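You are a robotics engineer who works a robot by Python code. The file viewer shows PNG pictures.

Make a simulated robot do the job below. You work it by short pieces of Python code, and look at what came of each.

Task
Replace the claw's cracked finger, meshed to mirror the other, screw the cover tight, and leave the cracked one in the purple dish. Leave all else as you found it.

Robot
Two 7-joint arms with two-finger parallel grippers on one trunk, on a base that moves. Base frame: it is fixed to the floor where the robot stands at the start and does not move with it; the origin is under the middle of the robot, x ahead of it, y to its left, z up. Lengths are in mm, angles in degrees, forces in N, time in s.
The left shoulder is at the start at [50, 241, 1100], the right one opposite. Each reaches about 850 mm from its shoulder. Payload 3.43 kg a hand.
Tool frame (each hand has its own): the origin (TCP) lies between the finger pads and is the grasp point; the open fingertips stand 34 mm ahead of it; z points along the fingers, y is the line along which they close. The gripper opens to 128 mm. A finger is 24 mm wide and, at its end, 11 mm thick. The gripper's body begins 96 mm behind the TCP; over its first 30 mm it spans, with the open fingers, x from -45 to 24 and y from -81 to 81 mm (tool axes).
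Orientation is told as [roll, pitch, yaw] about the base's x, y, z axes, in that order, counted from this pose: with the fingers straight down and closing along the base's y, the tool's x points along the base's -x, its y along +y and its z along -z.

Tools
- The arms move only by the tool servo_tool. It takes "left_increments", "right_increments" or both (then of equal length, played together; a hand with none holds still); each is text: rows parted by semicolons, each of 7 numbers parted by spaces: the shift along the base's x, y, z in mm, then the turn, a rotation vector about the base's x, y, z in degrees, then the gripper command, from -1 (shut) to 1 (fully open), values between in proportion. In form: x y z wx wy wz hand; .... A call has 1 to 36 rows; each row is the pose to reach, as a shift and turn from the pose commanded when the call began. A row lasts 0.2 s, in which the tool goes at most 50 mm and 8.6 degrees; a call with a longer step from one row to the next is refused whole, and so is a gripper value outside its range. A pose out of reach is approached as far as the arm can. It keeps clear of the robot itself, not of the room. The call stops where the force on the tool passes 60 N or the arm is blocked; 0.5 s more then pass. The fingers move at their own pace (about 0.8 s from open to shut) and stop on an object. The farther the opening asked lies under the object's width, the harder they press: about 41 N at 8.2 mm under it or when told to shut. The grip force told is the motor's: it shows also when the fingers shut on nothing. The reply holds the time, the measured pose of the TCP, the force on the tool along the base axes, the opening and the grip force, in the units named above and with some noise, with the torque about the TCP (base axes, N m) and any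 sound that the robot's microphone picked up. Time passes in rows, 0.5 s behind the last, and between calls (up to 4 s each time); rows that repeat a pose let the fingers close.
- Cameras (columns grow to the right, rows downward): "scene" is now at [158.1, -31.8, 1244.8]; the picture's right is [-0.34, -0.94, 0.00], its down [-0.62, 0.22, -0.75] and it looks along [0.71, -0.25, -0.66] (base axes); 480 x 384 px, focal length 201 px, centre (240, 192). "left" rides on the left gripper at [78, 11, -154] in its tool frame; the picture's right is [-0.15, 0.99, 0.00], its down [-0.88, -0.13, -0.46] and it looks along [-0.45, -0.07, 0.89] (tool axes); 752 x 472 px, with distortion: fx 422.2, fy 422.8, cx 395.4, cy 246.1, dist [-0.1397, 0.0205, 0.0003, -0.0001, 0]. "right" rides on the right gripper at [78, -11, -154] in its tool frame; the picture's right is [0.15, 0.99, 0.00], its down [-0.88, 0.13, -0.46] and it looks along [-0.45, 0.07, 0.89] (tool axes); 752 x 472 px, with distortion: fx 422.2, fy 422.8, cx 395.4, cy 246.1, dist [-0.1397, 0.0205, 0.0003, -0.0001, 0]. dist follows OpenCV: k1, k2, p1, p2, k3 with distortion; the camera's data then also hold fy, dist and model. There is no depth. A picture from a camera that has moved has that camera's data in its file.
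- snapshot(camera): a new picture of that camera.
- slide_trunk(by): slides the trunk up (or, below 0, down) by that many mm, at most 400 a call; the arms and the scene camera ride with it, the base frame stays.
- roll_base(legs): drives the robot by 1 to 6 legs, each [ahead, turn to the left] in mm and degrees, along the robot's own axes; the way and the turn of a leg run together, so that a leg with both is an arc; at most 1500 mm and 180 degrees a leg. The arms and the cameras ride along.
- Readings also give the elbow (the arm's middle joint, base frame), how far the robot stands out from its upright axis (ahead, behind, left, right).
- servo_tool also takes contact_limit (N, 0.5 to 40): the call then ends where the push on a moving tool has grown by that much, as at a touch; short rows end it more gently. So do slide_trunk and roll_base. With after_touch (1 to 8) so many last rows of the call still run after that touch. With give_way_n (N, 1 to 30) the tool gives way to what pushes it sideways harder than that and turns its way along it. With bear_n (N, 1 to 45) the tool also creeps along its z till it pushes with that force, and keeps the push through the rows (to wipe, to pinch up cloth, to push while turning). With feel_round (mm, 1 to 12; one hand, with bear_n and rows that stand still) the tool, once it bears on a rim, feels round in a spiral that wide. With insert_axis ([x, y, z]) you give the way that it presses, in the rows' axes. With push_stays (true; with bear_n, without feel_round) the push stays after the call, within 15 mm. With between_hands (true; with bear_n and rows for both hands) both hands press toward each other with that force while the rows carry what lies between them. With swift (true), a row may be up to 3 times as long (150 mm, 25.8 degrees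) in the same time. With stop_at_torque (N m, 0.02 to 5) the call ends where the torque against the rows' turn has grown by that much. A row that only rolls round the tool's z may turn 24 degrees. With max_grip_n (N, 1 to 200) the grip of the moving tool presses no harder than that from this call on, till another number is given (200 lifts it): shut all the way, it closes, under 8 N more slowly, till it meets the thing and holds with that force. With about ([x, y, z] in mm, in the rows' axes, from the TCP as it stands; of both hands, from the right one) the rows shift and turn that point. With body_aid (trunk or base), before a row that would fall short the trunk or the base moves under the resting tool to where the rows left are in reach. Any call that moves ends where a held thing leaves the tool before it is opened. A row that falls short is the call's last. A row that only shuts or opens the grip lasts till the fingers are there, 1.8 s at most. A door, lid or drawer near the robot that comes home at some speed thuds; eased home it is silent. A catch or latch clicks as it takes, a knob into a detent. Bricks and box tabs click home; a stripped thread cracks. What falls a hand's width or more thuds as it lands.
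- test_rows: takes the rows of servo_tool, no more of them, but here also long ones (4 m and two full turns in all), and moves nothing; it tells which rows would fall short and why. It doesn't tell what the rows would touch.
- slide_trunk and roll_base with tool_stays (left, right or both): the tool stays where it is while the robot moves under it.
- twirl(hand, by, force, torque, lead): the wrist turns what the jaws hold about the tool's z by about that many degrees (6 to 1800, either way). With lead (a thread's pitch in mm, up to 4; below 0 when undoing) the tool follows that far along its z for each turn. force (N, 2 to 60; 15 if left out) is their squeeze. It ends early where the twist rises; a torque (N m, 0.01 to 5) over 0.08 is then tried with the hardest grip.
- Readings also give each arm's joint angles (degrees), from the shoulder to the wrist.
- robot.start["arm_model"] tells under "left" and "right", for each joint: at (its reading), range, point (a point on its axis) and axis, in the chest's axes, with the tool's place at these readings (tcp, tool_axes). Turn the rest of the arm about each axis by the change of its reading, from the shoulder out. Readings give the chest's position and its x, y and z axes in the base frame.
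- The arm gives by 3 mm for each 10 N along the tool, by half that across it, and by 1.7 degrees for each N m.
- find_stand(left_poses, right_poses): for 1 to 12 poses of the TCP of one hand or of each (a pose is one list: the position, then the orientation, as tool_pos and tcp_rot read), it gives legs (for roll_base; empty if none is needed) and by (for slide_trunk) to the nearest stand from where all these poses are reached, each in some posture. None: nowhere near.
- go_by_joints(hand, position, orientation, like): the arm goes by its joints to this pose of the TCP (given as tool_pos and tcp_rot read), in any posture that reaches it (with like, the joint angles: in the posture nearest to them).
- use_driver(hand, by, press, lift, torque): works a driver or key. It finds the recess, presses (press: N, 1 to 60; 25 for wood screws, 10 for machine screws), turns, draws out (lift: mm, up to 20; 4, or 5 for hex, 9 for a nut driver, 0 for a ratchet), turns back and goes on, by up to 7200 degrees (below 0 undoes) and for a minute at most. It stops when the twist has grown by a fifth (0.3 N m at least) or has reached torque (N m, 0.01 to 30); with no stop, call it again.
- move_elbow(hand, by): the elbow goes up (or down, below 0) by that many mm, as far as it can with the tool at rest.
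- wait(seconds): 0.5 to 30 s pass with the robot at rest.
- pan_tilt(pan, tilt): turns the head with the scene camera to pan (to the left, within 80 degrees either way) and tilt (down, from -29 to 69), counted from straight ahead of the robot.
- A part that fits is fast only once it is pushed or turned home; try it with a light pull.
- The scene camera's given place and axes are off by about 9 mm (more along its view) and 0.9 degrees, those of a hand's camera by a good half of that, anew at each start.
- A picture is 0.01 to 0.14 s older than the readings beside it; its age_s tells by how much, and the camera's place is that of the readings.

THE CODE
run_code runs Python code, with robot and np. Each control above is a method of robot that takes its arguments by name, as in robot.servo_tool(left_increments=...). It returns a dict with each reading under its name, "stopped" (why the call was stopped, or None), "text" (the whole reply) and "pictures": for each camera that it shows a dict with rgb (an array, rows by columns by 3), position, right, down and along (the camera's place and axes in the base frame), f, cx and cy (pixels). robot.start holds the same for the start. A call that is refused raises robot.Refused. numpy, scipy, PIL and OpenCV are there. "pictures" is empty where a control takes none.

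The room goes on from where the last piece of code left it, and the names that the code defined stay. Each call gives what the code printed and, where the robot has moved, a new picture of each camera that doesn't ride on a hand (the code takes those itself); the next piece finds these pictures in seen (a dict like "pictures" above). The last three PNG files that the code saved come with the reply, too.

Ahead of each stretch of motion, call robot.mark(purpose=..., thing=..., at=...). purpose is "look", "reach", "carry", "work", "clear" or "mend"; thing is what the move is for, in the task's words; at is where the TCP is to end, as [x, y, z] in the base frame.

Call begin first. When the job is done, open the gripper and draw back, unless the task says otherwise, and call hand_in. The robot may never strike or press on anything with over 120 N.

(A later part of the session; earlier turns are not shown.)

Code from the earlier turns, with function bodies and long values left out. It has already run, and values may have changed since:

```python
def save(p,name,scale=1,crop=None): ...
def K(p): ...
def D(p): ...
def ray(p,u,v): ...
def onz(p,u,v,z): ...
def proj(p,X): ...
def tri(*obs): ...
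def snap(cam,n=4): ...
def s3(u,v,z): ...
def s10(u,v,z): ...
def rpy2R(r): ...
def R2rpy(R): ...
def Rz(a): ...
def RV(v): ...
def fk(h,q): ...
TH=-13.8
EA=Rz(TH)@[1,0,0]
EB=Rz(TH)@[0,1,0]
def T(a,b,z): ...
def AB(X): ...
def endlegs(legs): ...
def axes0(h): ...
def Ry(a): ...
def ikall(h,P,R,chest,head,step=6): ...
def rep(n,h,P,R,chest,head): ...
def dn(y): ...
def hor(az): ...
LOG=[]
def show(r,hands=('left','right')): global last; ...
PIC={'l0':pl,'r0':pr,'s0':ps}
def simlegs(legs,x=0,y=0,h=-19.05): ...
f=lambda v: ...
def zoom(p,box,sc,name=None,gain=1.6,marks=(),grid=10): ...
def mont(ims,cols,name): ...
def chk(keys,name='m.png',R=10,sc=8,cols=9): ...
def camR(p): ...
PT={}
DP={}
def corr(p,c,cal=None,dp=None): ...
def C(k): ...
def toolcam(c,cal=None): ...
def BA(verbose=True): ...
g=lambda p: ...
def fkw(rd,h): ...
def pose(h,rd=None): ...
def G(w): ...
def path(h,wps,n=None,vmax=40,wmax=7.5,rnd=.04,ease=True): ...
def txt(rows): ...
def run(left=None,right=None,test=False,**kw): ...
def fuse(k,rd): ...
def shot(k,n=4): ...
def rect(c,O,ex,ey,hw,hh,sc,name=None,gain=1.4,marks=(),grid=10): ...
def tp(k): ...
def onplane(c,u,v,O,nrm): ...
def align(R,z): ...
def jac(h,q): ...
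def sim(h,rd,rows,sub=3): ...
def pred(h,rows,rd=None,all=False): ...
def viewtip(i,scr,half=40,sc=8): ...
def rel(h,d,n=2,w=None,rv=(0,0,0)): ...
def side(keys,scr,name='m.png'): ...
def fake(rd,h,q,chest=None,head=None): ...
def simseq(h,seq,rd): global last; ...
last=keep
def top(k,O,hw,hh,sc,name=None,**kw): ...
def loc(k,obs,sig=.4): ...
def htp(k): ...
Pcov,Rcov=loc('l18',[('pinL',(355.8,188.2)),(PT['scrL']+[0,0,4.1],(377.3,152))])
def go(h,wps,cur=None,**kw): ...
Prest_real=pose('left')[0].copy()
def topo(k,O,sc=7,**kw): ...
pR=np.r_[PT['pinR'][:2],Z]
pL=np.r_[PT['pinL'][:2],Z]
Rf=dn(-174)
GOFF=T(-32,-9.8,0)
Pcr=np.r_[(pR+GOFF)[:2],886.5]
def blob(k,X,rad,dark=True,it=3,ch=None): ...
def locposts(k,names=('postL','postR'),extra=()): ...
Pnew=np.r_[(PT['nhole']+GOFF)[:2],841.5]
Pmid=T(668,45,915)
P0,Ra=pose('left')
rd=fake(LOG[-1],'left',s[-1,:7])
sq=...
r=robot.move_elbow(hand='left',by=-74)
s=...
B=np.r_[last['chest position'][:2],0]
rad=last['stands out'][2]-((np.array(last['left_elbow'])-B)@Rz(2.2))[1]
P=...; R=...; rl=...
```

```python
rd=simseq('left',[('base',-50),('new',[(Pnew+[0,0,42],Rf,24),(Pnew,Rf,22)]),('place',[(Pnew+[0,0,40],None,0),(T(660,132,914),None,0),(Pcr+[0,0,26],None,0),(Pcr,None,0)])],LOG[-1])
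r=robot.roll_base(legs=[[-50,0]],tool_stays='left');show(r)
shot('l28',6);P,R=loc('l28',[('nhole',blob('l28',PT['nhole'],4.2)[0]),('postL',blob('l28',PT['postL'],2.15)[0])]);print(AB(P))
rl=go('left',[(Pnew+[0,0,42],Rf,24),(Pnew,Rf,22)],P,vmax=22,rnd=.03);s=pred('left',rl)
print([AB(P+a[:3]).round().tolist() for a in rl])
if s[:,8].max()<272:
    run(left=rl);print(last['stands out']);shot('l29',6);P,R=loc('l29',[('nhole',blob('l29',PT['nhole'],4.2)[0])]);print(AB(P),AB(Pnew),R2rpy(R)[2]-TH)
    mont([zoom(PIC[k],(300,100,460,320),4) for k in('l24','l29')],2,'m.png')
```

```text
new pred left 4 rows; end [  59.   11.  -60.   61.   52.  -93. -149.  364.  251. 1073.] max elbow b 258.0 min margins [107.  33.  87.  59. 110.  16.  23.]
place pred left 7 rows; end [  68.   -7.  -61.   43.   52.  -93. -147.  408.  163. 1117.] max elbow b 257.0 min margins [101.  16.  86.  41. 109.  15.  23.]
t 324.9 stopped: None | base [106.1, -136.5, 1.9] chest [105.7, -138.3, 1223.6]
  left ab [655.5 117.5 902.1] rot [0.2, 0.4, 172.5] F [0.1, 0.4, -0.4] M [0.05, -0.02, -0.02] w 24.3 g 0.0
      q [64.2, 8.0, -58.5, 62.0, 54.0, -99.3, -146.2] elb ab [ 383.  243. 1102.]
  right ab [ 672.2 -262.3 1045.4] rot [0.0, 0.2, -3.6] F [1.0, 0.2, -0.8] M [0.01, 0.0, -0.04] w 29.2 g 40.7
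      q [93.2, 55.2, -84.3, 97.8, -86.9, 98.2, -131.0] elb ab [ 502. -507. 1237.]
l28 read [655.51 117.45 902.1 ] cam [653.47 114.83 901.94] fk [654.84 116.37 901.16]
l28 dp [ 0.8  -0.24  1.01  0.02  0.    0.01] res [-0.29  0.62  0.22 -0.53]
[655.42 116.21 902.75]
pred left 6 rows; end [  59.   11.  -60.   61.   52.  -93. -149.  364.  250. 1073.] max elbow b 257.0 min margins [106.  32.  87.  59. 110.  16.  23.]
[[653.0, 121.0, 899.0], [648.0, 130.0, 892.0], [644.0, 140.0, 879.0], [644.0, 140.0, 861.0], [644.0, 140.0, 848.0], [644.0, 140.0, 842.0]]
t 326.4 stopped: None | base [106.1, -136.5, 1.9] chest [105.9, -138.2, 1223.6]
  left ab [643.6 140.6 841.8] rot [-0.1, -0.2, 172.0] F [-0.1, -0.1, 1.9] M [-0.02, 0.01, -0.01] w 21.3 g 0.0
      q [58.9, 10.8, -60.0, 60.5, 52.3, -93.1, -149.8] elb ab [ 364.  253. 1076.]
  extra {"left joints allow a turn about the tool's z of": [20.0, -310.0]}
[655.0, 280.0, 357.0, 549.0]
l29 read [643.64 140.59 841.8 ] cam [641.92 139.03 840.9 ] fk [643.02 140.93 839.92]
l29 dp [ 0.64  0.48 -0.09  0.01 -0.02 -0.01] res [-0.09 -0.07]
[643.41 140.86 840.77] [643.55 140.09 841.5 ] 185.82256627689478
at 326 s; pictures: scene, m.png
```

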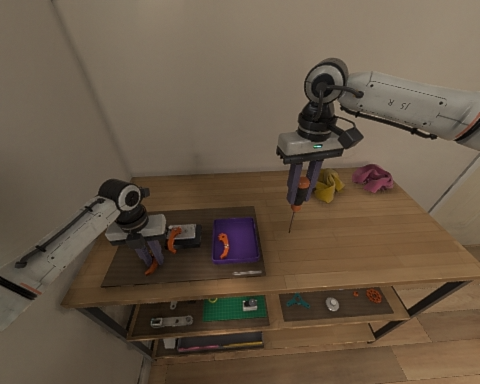

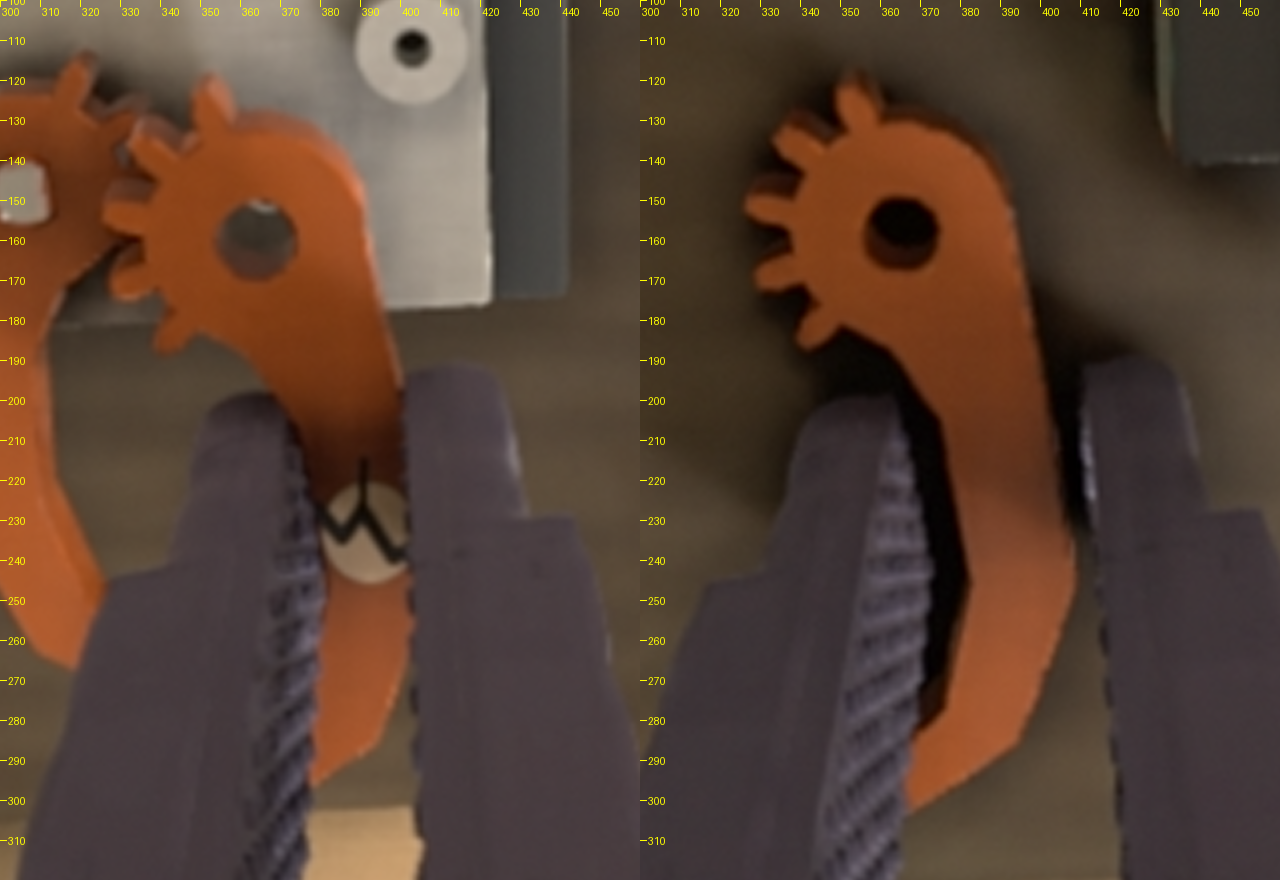

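```python
run(left=rel('left',[0,0,0],1,w=0),max_grip_n=28)
shot('l30',6);Pn,Rn=P.copy(),R.copy();ZOFF=Pn[2]-PT['nhole'][2]
tc=toolcam('l');uv=blob('l30',PT['nhole'],4.2)[0];HOLE=onplane(tc,*uv,np.array([0,0,ZOFF]),np.array([0,0,1.]));print('hole in tool',HOLE,uv)
PIN=T(714.85,51.2,867.0)
Pseat=np.r_[(PIN-Rf@HOLE)[:2],862.4+ZOFF];print(AB(Pseat))
robot.mark(purpose='carry',thing='new finger',at=Pseat.round(1).tolist())
rl=go('left',[(Pn+[0,0,45],None,0),(T(655,122,915),Rf,0),(Pseat+T(0,10,28),None,0),(Pseat+[0,0,21.5],None,0)],Pn,vmax=25,rnd=.03);s=pred('left',rl)
print([AB(Pn+a[:3]).round().tolist() for a in rl])
run(left=rl);shot('l31',8);shot('r31');P,R=locposts('l31');print(AB(P),R2rpy(R)[2]-TH)
mont([zoom(PIC[k],(280,90,440,250),4) for k in('l24','l30','l31')],3,'m.png')
```

```text
t 327.6 stopped: None | base [106.1, -136.5, 1.9] chest [105.8, -138.3, 1223.5]
  left ab [643.8 140.5 841.9] rot [-0.1, -0.1, 172.0] F [0.3, -1.2, 2.7] M [0.01, -0.02, -0.01] w 12.0 g 22.6
      q [58.9, 10.8, -60.0, 60.6, 52.3, -93.0, -149.8] elb ab [ 364.  253. 1076.]
  extra {'left_mean force': [-0.35, 0.22, 2.8], 'right_mean force': [0.02, -0.01, -1.07], "left joints allow a turn about the tool's z of": [20.0, -310.0]}
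l30 read [643.77 140.52 841.9 ] cam [642.95 139.39 840.39] fk [643.46 140.12 840.19]
hole in tool [32.59 -6.46 24.59] (np.float64(363.6995176988544), np.float64(159.3810346416243))
[683.11  41.37 886.99]
pred left 9 rows; end [  69.   -7.  -60.   45.   53.  -96. -146.  410.  166. 1125.] max elbow b 256.0 min margins [101.  16.  87.  43. 109.  15.  23.]
[[643.0, 141.0, 849.0], [643.0, 141.0, 866.0], [645.0, 138.0, 889.0], [652.0, 126.0, 908.0], [661.0, 108.0, 915.0], [669.0, 86.0, 915.0], [678.0, 64.0, 915.0], [683.0, 48.0, 912.0], [683.0, 41.0, 908.0]]
t 329.9 stopped: None | base [106.1, -136.5, 1.9] chest [106.1, -138.2, 1223.5]
  left ab [682.3  41.  909.1] rot [0.0, 0.0, 172.4] F [-0.5, 0.4, -0.5] M [0.01, -0.01, 0.01] w 12.0 g 23.4
      q [69.1, -6.6, -59.8, 45.0, 52.3, -96.1, -146.0] elb ab [ 412.  167. 1125.]
  extra {"left joints allow a turn about the tool's z of": [30.0, -230.0]}
l31 read [682.31  41.04 909.1 ] cam [683.83  40.95 908.55] fk [682.63  40.17 907.5 ]
r31 read [ 672.42 -262.07 1045.3 ] cam [ 673.15 -263.03 1044.06] fk [ 672.21 -263.62 1043.  ]
l31 dp [ 0.17  0.11  0.75  0.   -0.   -0.07] res [-0.17 -0.33  0.14  0.33]
[683.07  40.97 909.13] 186.20230820477738
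at 330 s; pictures: scene, m.png
```

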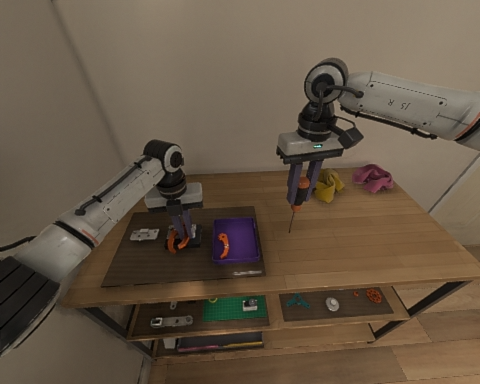

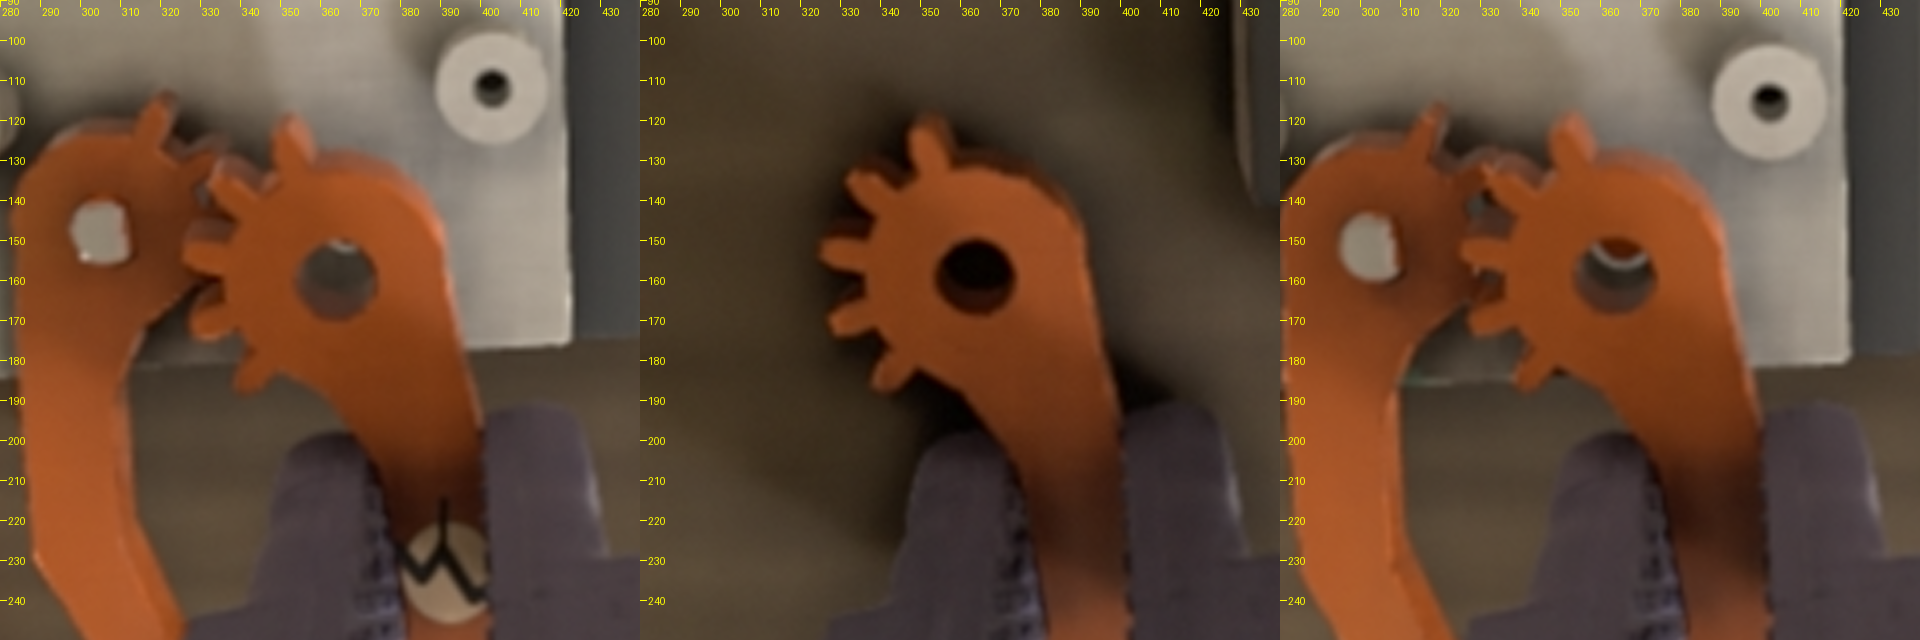

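```python
d=Pseat-P;rows=rel('left',d-[0,0,2],10);rows[:,:2]=d[:2]*.8
run(left=rows,contact_limit=7)
shot('l32',8);shot('r32');P,R=locposts('l32');print(AB(P),R2rpy(R)[2]-TH)
mont([zoom(PIC[k],(270,90,440,260),5) for k in('l23','l32')],2,'m.png');zoom(PIC['r32'],(610,200,752,330),7,'r.png',grid=50,gain=1.3)
```

```text
t 332.1 stopped: None | base [106.1, -136.5, 1.9] chest [105.4, -138.2, 1223.7]
  left ab [682.3  41.4 887.5] rot [0.0, 0.1, 172.4] F [-0.6, 0.9, 6.3] M [0.02, 0.01, 0.03] w 11.9 g 22.8
      q [67.6, -7.1, -60.4, 43.0, 51.5, -93.5, -147.0] elb ab [ 407.  162. 1118.]
  extra {"left joints allow a turn about the tool's z of": [20.0, -230.0]}
l32 read [682.33  41.35 887.5 ] cam [682.79  39.63 886.15] fk [682.51  40.41 887.11]
r32 read [ 671.94 -262.19 1045.7 ] cam [ 672.44 -263.56 1044.61] fk [ 672.01 -263.9  1043.53]
l32 dp [ 0.84  0.7   1.33  0.03 -0.02 -0.07] res [-0.25 -0.27  0.18  0.27]
[683.22  41.52 888.24] 186.08520344284926
at 332 s; pictures: scene, m.png, r.png
```

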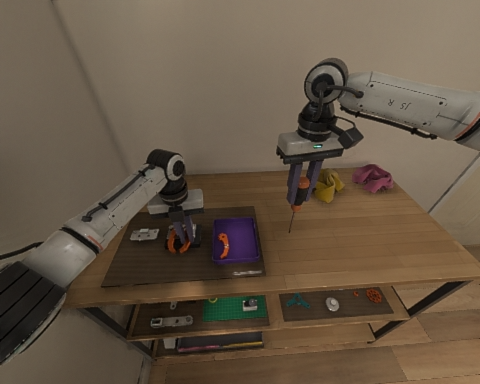

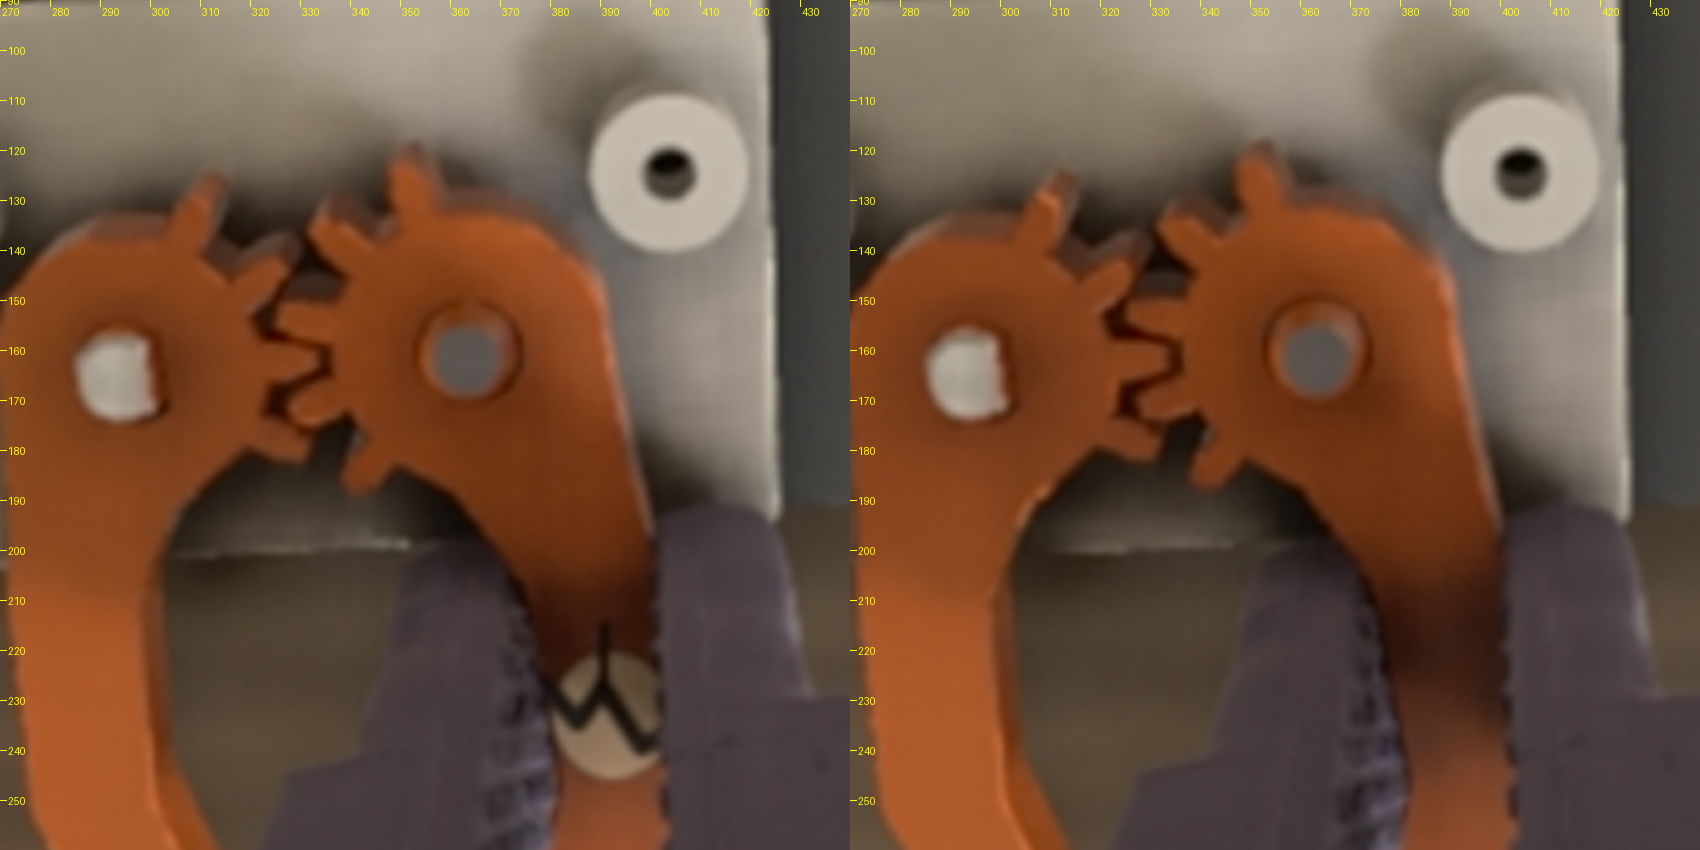

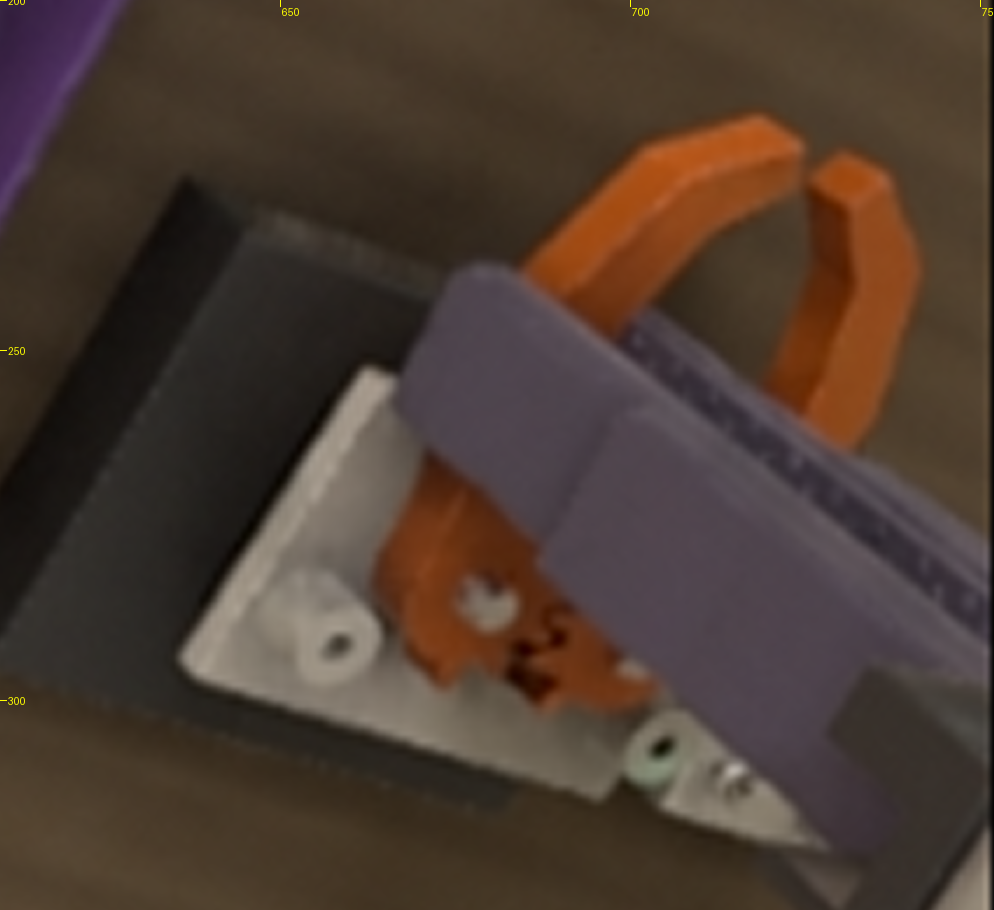

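```python
robot.mark(purpose='clear',thing='new finger',at=(Pseat+[0,0,30]).round(1).tolist())
run(left=np.r_[[[0,0,1.5,0,0,0,24]],[[0,0,1.5,0,0,0,24]],[[0,0,2,0,0,0,24]],[[0,0,9,0,0,0,24]],[[0,0,22,0,0,0,24]],[[0,0,32,0,0,0,24]]])
shot('l33',6);shot('r33');P,R=locposts('l33')
robot.mark(purpose='reach',thing='cover',at=Prest_real.round(1).tolist())
r=robot.roll_base(legs=[[50,0]]);show(r)
shot('l34',6);shot('r34');shot('s34');P,R=locposts('l34');print(AB(P))
zoom(PIC['l34'],(0,0,752,472),2,'l.png',grid=50,gain=1.3);zoom(PIC['r33'],(610,200,752,330),7,'r.png',grid=50,gain=1.3)
mont([top(k,T(745,196,822.3),55,40,7) for k in('l33','l34')],2,'m.png')
```

```text
t 333.8 stopped: None | base [106.1, -136.5, 1.9] chest [106.1, -138.3, 1223.5]
  left ab [682.2  41.3 916.6] rot [0.0, 0.1, 172.4] F [1.1, -0.2, 0.8] M [0.02, 0.0, -0.01] w 24.3 g 0.1
      q [69.6, -6.4, -59.2, 45.8, 52.3, -97.1, -145.8] elb ab [ 409.  168. 1126.]
  extra {"left joints allow a turn about the tool's z of": [30.0, -230.0]}
l33 read [682.23  41.33 916.6 ] cam [682.89  40.02 915.24] fk [683.01  40.49 916.08]
r33 read [ 672.47 -262.26 1045.3 ] cam [ 671.76 -262.76 1044.03] fk [ 672.57 -263.89 1042.94]
l33 dp [ 0.75  0.07  1.12  0.   -0.02 -0.08] res [-0.28 -0.4   0.24  0.38]
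t 335.0 stopped: None | base [155.9, -133.9, 2.2] chest [155.2, -136.8, 1224.7]
  left ab [731.3  55.8 917.2] rot [0.0, 0.0, 172.4] F [0.4, 0.5, -0.7] M [0.0, 0.03, -0.03] w 24.3 g 0.1
      q [69.6, -6.4, -59.3, 45.8, 52.3, -97.1, -145.8] elb ab [ 459.  182. 1125.]
  right ab [ 719.6 -248.8 1045. ] rot [0.0, 0.2, -3.6] F [0.1, -0.8, -0.6] M [-0.02, 0.01, 0.01] w 29.2 g 40.7
      q [93.2, 55.2, -84.3, 97.8, -86.8, 98.2, -131.1] elb ab [ 550. -496. 1237.]
l34 read [731.31  55.75 917.2 ] cam [731.19  54.13 915.9 ] fk [730.03  53.74 916.64]
r34 read [ 719.63 -248.83 1045.  ] cam [ 720.38 -249.35 1043.93] fk [ 719.45 -250.56 1043.86]
l34 dp [-2.62  4.11 -9.2   0.04 -0.02 -0.11] res [ 1.99 -0.6  -2.16  0.55]
[727.33  58.16 907.37]
at 335 s; pictures: scene, l.png, r.png, m.png
```

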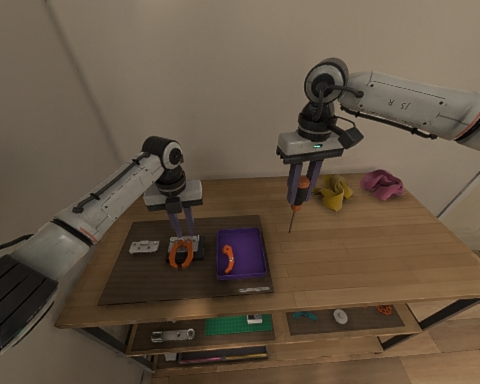

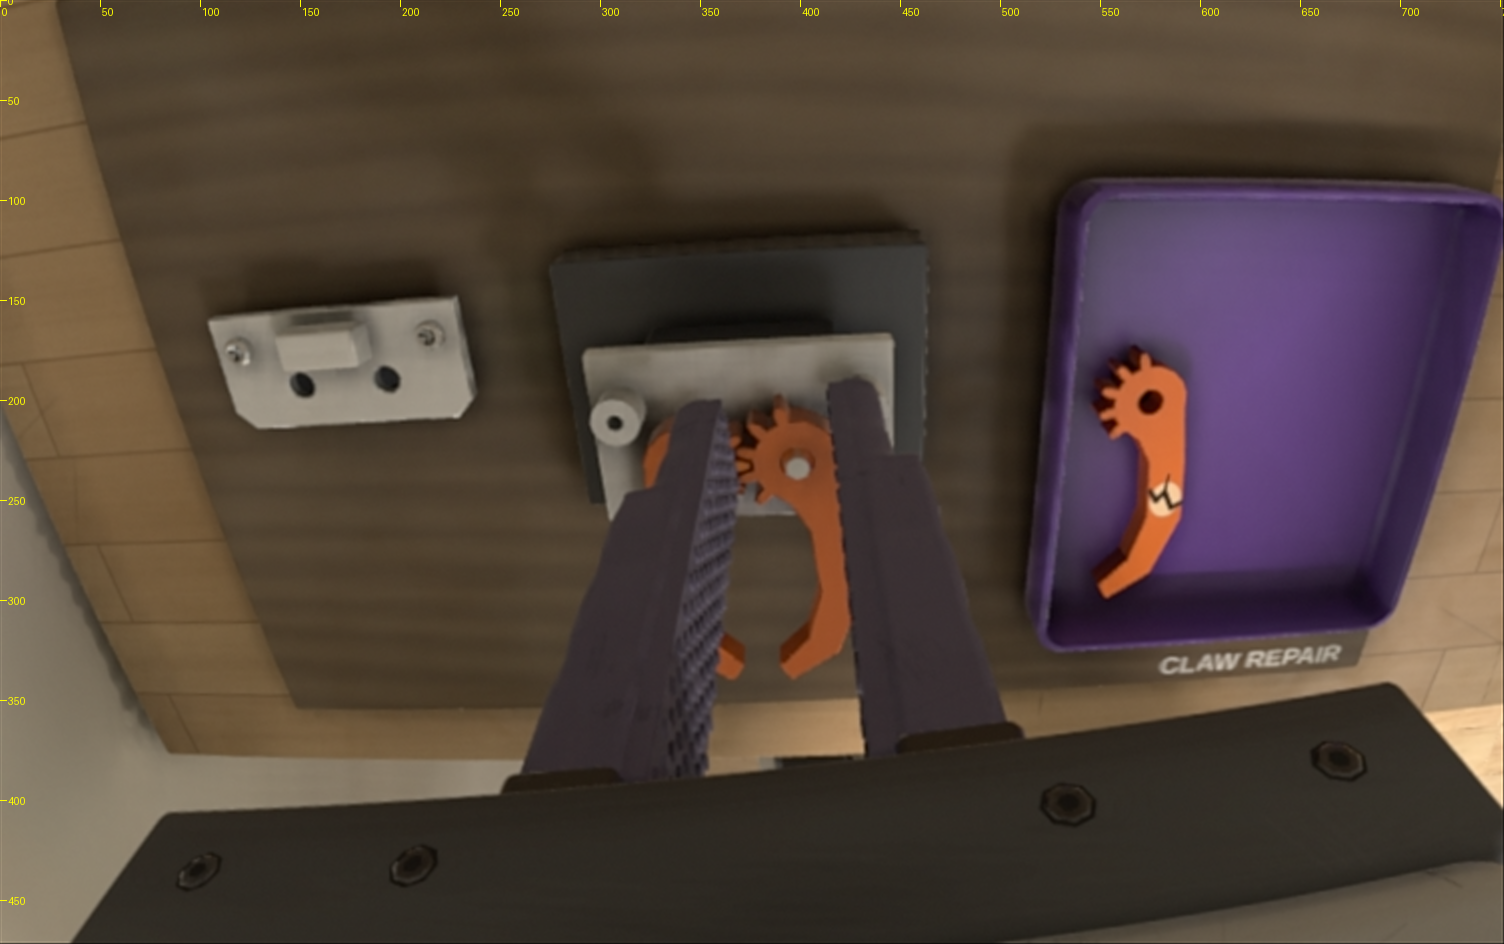

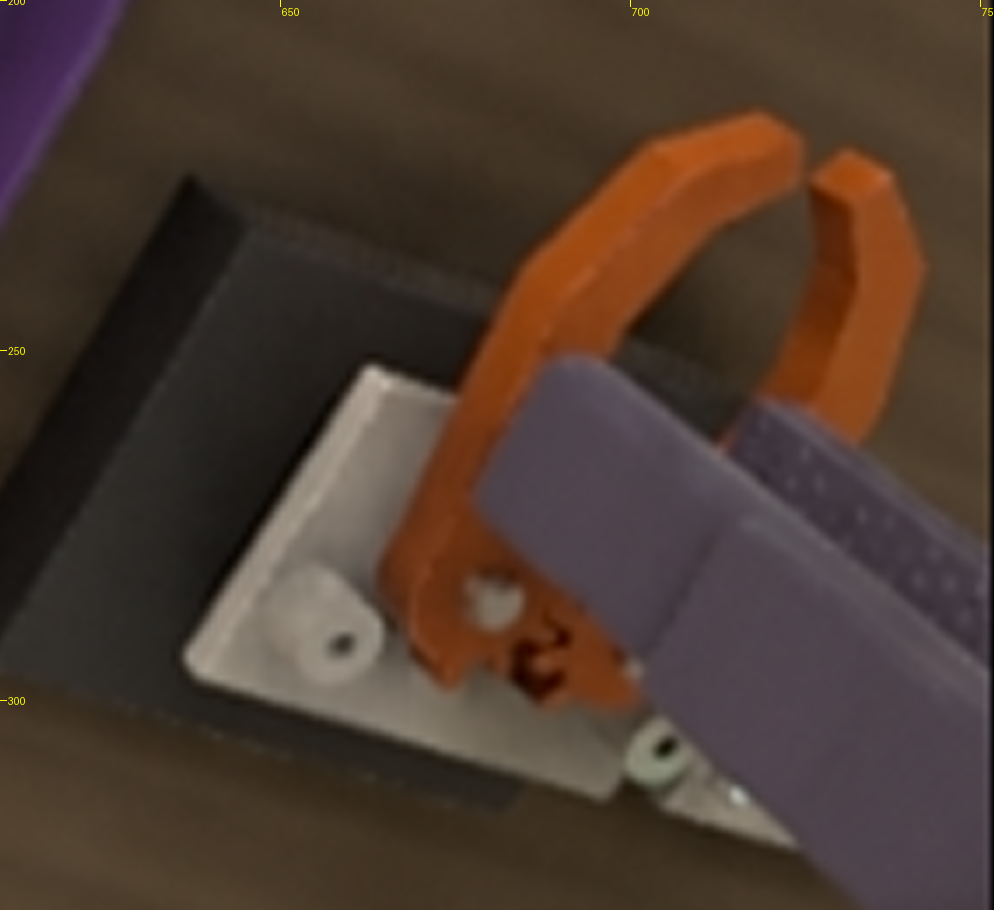

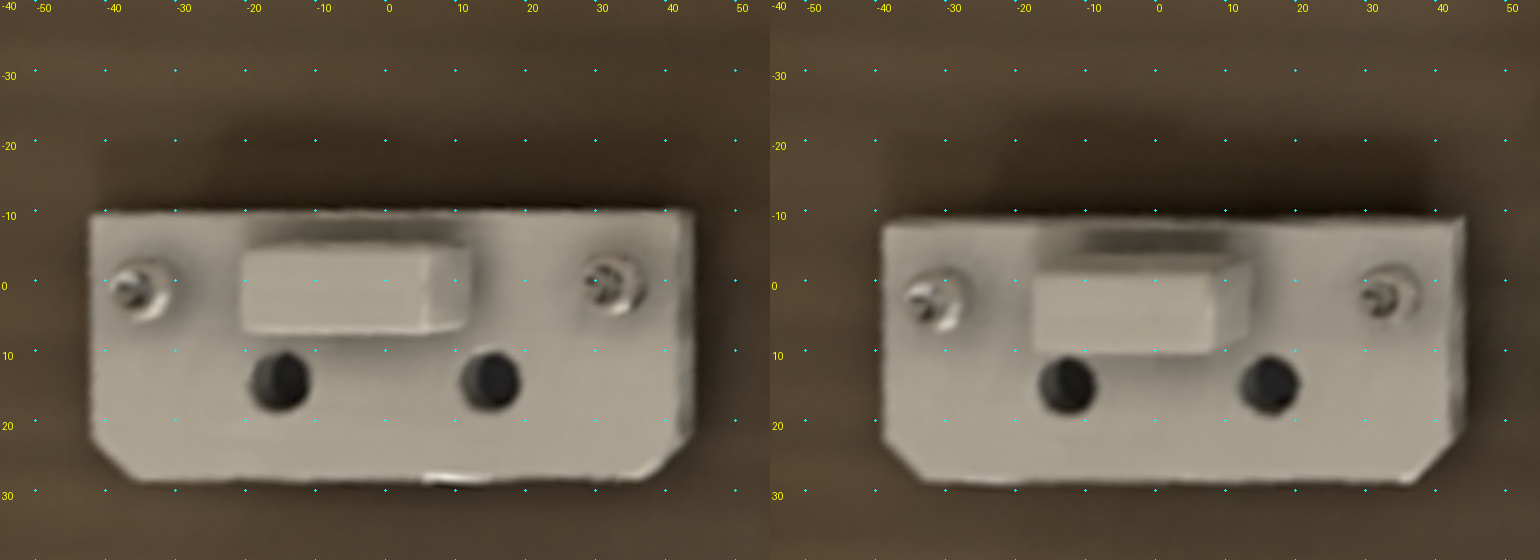

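```python
DP.pop('l34');P,R=locposts('l34',names=('postL',));print(AB(P))
Pc2=T(744.6,195.8,858.3)
rl=go('left',[(T(740,160,915),dn(-112),24),(Pc2+[0,0,32],dn(-90),22),(Pc2+[0,0,16],dn(-90),22)],P,vmax=30);s=pred('left',rl)
t=run(left=np.r_[rl,[rl[-1]-[0,0,17,0,0,0,0]]],test=True)
if 'every row' in t['text'] and s[:,8].max()<272:
    run(left=rl);shot('l35',6)
    uv,X=blob('l35',T(730.6,211,822.3),4.4);P,R=tp('l35');print(AB(P),AB(X))
    top('l35',T(745,196,822.3),55,40,10,'m.png')
```

```text
l34 dp [ 0.51  0.2  -0.1   0.01 -0.02 -0.01] res [-0.02 -0.03]
[731.33  54.9  916.45]
pred left 14 rows; end [  66.    2.  -48.   37.   44.  -92.  -81.  444.  226. 1113.] max elbow b 229.0 min margins [101.  17.  88.  35. 112.  16.  28.]
every row is in reach
t 338.1 stopped: None | base [156.1, -133.9, 2.2] chest [154.8, -136.7, 1224.7]
  left ab [743.3 196.7 873.7] rot [-0.1, 0.1, -103.7] F [0.2, -0.4, 0.6] M [0.03, -0.03, -0.01] w 24.3 g 0.0
      q [66.2, 1.5, -46.9, 36.4, 42.4, -92.6, -81.6] elb ab [ 444.  225. 1111.]
  extra {"left joints allow a turn about the tool's z of": [90.0, -270.0]}
l35 read [743.34 196.69 873.7 ] cam [744.2  195.54 873.36] fk [742.55 193.9  873.65]
[743.36 195.38 873.57] [730.73 210.09 822.3 ]
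at 338 s; pictures: scene, m.png
```

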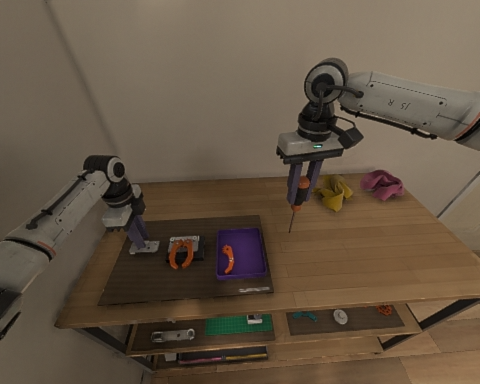

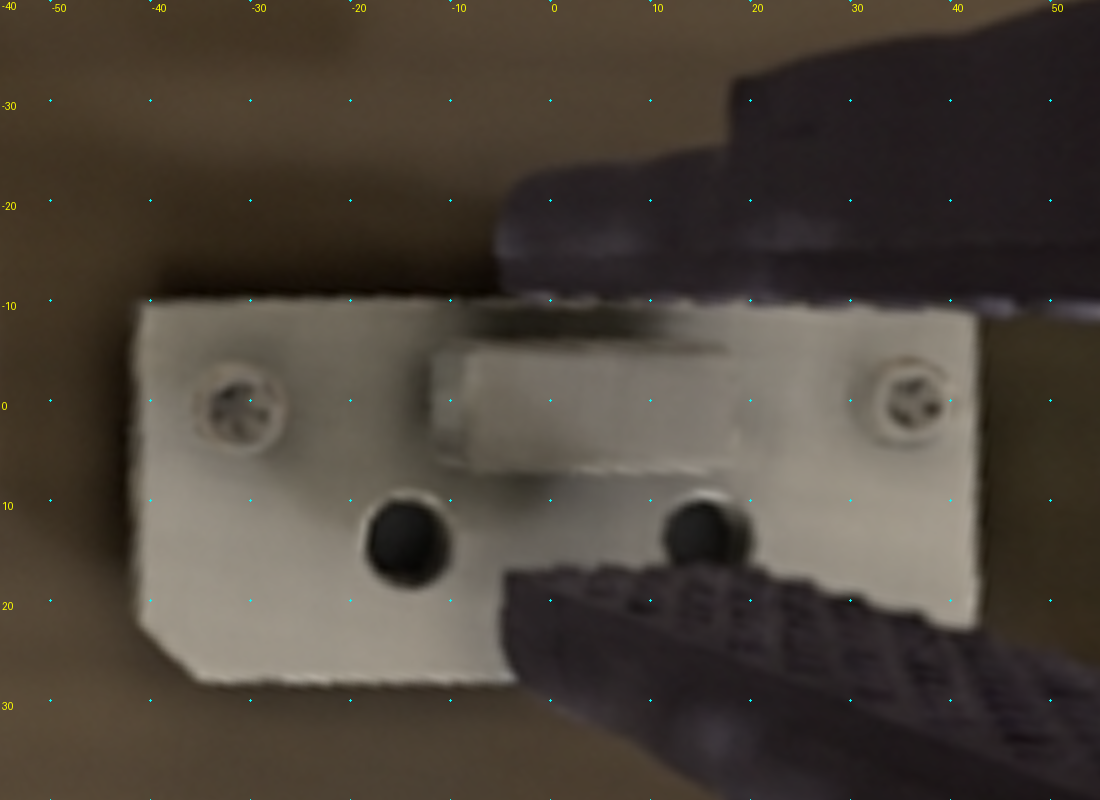

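```python
d=T(1.0,-.6,-14.6)
rows=np.r_[rel('left',d,3,w=21),rel('left',d,1,w=0)];rows[0,:3]=d*[1,1,.5];rows[1,:3]=d*[1,1,.9]
run(left=rows,max_grip_n=25);shot('l36',6);P,R=tp('l36')
robot.mark(purpose='carry',thing='cover',at=Pcov.round(1).tolist())
rl=go('left',[(P+[0,0,38],None,0),(T(741,170,924),None,0),(Pcov+T(0,14,22),Rcov,0),(Pcov+[0,0,14],Rcov,0)],P,vmax=24,rnd=.03);s=pred('left',rl)
print([AB(P+a[:3]).round().tolist() for a in rl])
if 10<last['left_grip_width']<12 and s[:,8].max()<272:
    run(left=rl);shot('l37',8);shot('r37',6)
    mont([zoom(PIC[k],(290,80,440,300),4,gain=1.3) for k in('l18','l19','l37')],3,'m.png')
    mont([zoom(PIC[k],(640,190,752,310),6,gain=1.3) for k in('r19','r37')],2,'r.png')
```

```text
t 339.5 stopped: None | base [156.1, -133.9, 2.2] chest [154.8, -136.7, 1224.7]
  left ab [745.  195.5 859.9] rot [0.1, 0.3, -103.7] F [1.6, 0.0, 0.7] M [0.0, 0.02, 0.02] w 11.1 g 25.1
      q [65.6, 0.8, -47.1, 34.1, 41.9, -90.1, -82.4] elb ab [ 446.  221. 1109.]
  extra {"left joints allow a turn about the tool's z of": [90.0, -270.0]}
l36 read [744.96 195.54 859.9 ] cam [745.2  195.36 858.68] fk [743.68 194.51 858.95]
pred left 10 rows; end [  65.   -7.  -48.   48.   41. -101.  -66.  451.  176. 1109.] max elbow b 228.0 min margins [102.  16.  99.  33. 121.  13.  90.]
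[[745.0, 195.0, 867.0], [745.0, 195.0, 883.0], [744.0, 189.0, 903.0], [742.0, 174.0, 919.0], [739.0, 154.0, 924.0], [736.0, 131.0, 925.0], [733.0, 109.0, 925.0], [730.0, 87.0, 925.0], [729.0, 72.0, 921.0], [729.0, 65.0, 918.0]]
t 342.0 stopped: None | base [156.1, -133.9, 2.2] chest [154.8, -136.7, 1224.7]
  left ab [729.9  65.8 917.5] rot [-0.2, -0.1, -103.7] F [-0.9, -0.5, 0.1] M [-0.01, -0.04, 0.01] w 11.1 g 23.9
      q [65.4, -7.9, -47.7, 46.9, 40.4, -101.4, -66.1] elb ab [ 452.  175. 1110.]
  extra {"left joints allow a turn about the tool's z of": [110.0, -160.0]}
l37 read [729.87  65.8  917.5 ] cam [730.31  64.85 916.13] fk [728.45  64.19 917.67]
r37 read [ 719.38 -248.68 1045.3 ] cam [ 720.08 -249.19 1044.31] fk [ 719.49 -250.74 1044.17]
at 342 s; pictures: scene, m.png, r.png
```

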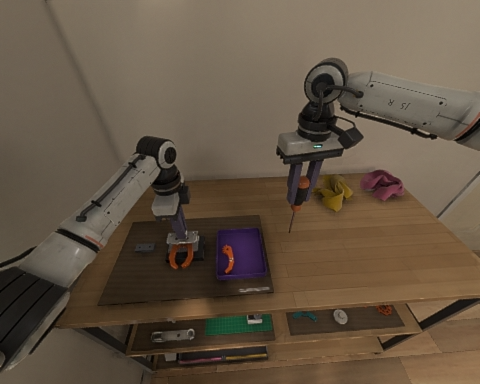

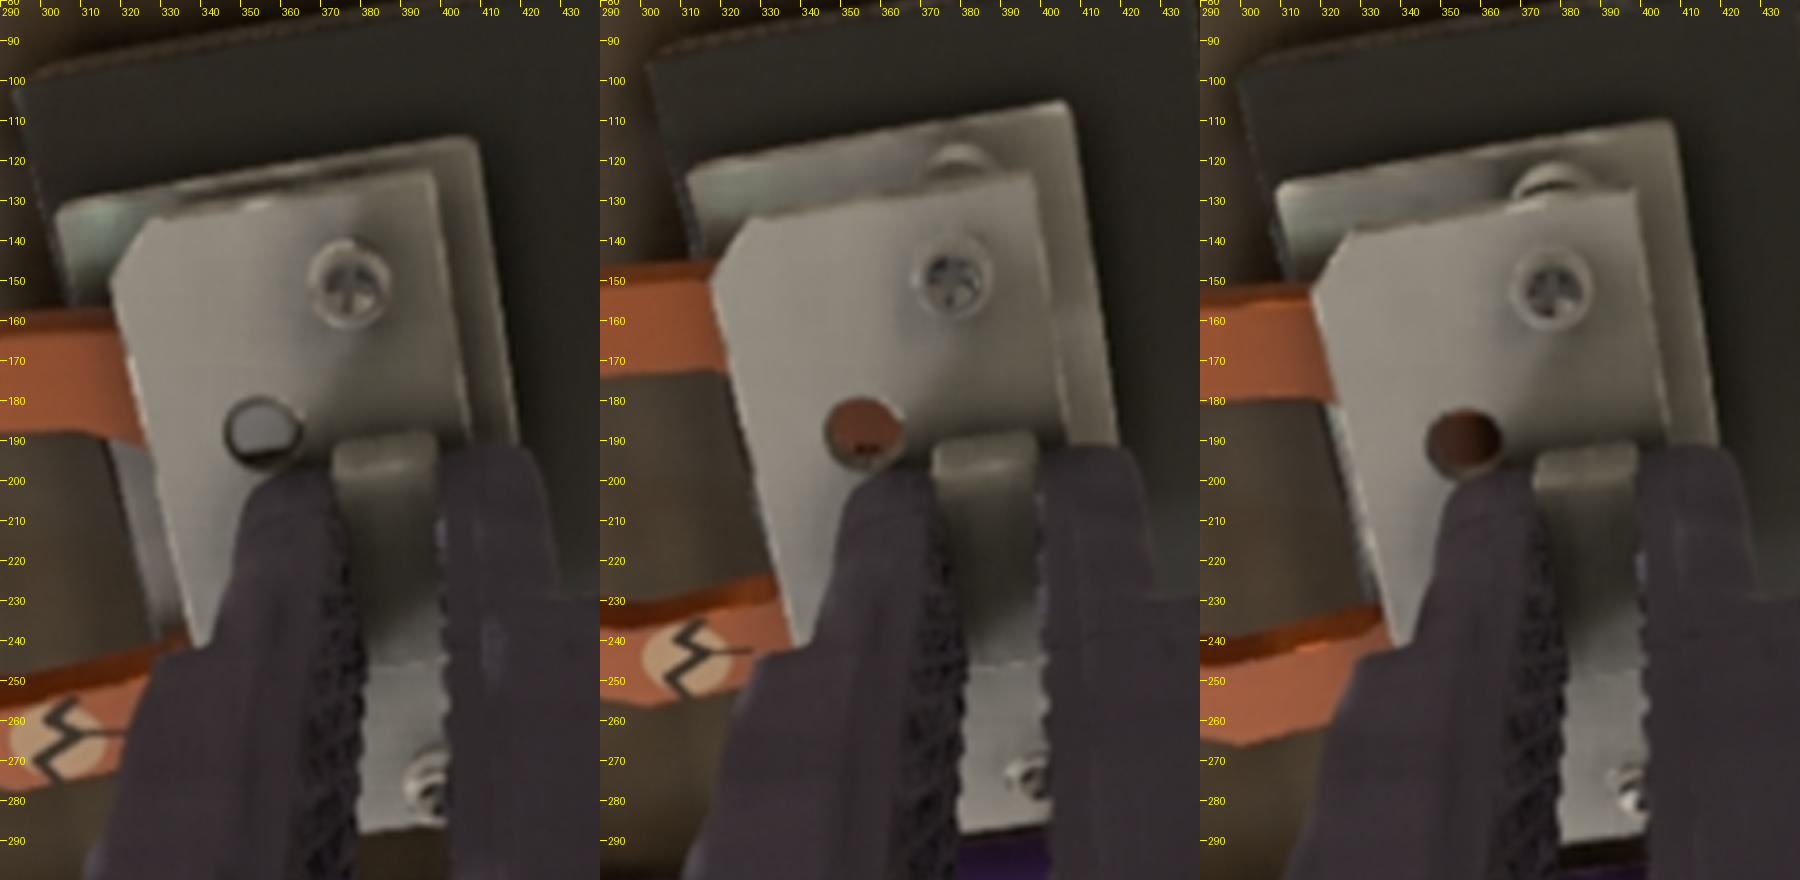

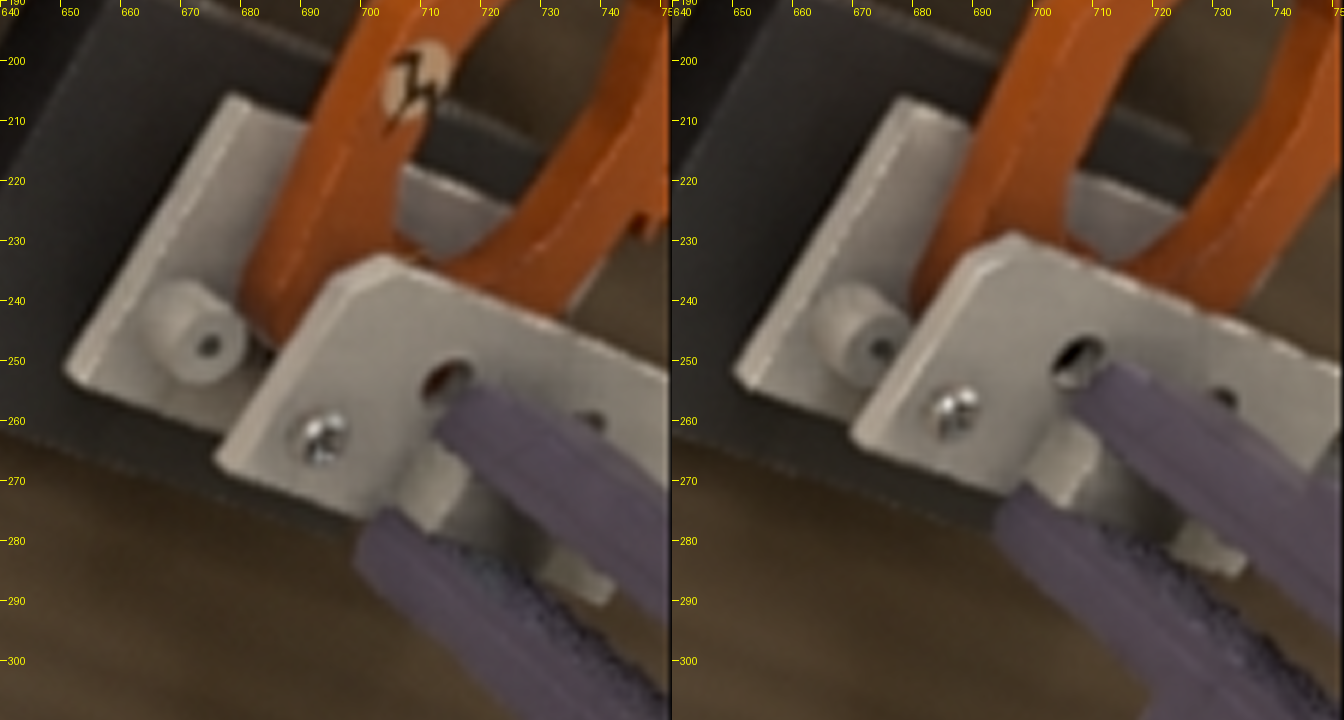

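```python
def edge(k,O,n,t,L,W=3,cam=None):
    """place of the strongest edge along n near O, averaged over +-L along t"""
    a=rect(cam or C(k),O,n,t,W,L,10,grid=0).arr.mean(2).mean(0);d=np.abs(np.gradient(a));d=np.clip(d-d.max()*.5,0,None)
    return (d*np.arange(-W*10,W*10)/10).sum()/d.sum()
c=C('l18');k1=onz(c,409.5,113.5,850.4);k2=onz(c,303.5,131.5,850.4);print(AB(k1),AB(k2))
def plate(k): return np.array([edge(k,k1-EB*8,EA,EB,4),edge(k,k1-EB*30,EA,EB,4),edge(k,k2-EB*5,EA,EB,2),edge(k,k1-EA*4,EB,EA,2,2),edge(k,k2+EA*6,EB,EA,3,2)])
for k in('l17','l18','l19','l37'): print(k,plate(k),AB(htp(k)[0]),R2rpy(htp(k)[1]))
tc=toolcam('l');ex,ey,ez=np.eye(3)
for k in('l18','l19','l21','l36','l37'):
    tc['rgb']=PIC[k]['rgb'];z=36.4
    print(k,np.array([42.5+edge(k,np.array([42.5,-16,z]),ex,ey,3,2,tc),-41.5+edge(k,np.array([-41.5,-6,z]),ex,ey,2,2,tc),10+edge(k,np.array([25,10,z]),ey,ex,5,2,tc),-28+edge(k,np.array([25,-28,z]),ey,ex,5,2,tc)]))
```

```text
[744.76 109.23 850.4 ] [692.53 108.64 850.4 ]
l17 [-0.21  0.02 -0.41  0.31  0.43] [729.35  68.2  919.79] [   0.08   -0.12 -103.71]
l18 [-0.21  0.01 -0.28  0.15  0.33] [728.93  65.35 903.59] [   0.12   -0.09 -103.68]
l19 [-0.15  0.13 -0.33 -0.25 -0.15] [728.86  64.63 926.86] [   0.24   -0.11 -103.64]
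l37 [ 0.04  0.32 -0.07 -0.5  -0.32] [729.55  64.95 917.1 ] [  -0.16   -0.   -103.63]
l18 [ 43.39 -40.48  10.19 -28.17]
l19 [ 42.86 -40.53   9.95 -28.11]
l21 [ 42.82 -40.43  10.2  -28.16]
l36 [ 41.64 -42.15  10.12 -28.13]
l37 [ 41.28 -42.21  10.14 -28.01]
at 342 s; pictures: none, as the robot has not moved
```

```python
rows=rel('left',[0,0,-16],8);rows[:,:2]=T(-.3,1.0,0)[:2]
run(left=rows,contact_limit=6)
shot('l38',8);shot('r38',6);print(plate('l38'),AB(htp('l38')[0]))
mont([zoom(PIC[k],(290,100,440,300),5,gain=1.3) for k in('l18','l38')],3,'m.png')
mont([zoom(PIC[k],(640,190,752,310),6,gain=1.3) for k in('r18','r38')],2,'r.png')
```

```text
t 343.8 stopped: None | base [156.1, -133.9, 2.2] chest [156.3, -134.8, 1224.9]
  left ab [729.4  66.4 904.3] rot [-0.1, 0.0, -103.8] F [0.2, 0.1, 1.9] M [0.09, 0.0, -0.02] w 11.1 g 24.0
      q [64.3, -7.9, -48.1, 46.1, 39.9, -99.8, -66.5] elb ab [ 449.  173. 1107.]
  extra {"left joints allow a turn about the tool's z of": [110.0, -160.0]}
l38 read [729.41  66.41 904.3 ] cam [729.69  64.18 903.38] fk [728.99  67.3  903.88]
r38 read [ 719.14 -248.95 1045.5 ] cam [ 719.56 -248.76 1044.62] fk [ 720.54 -248.51 1044.48]
[ 0.58  0.81  0.38 -0.47 -0.24] [729.37  65.96 903.85]
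at 344 s; pictures: scene, r.png
```

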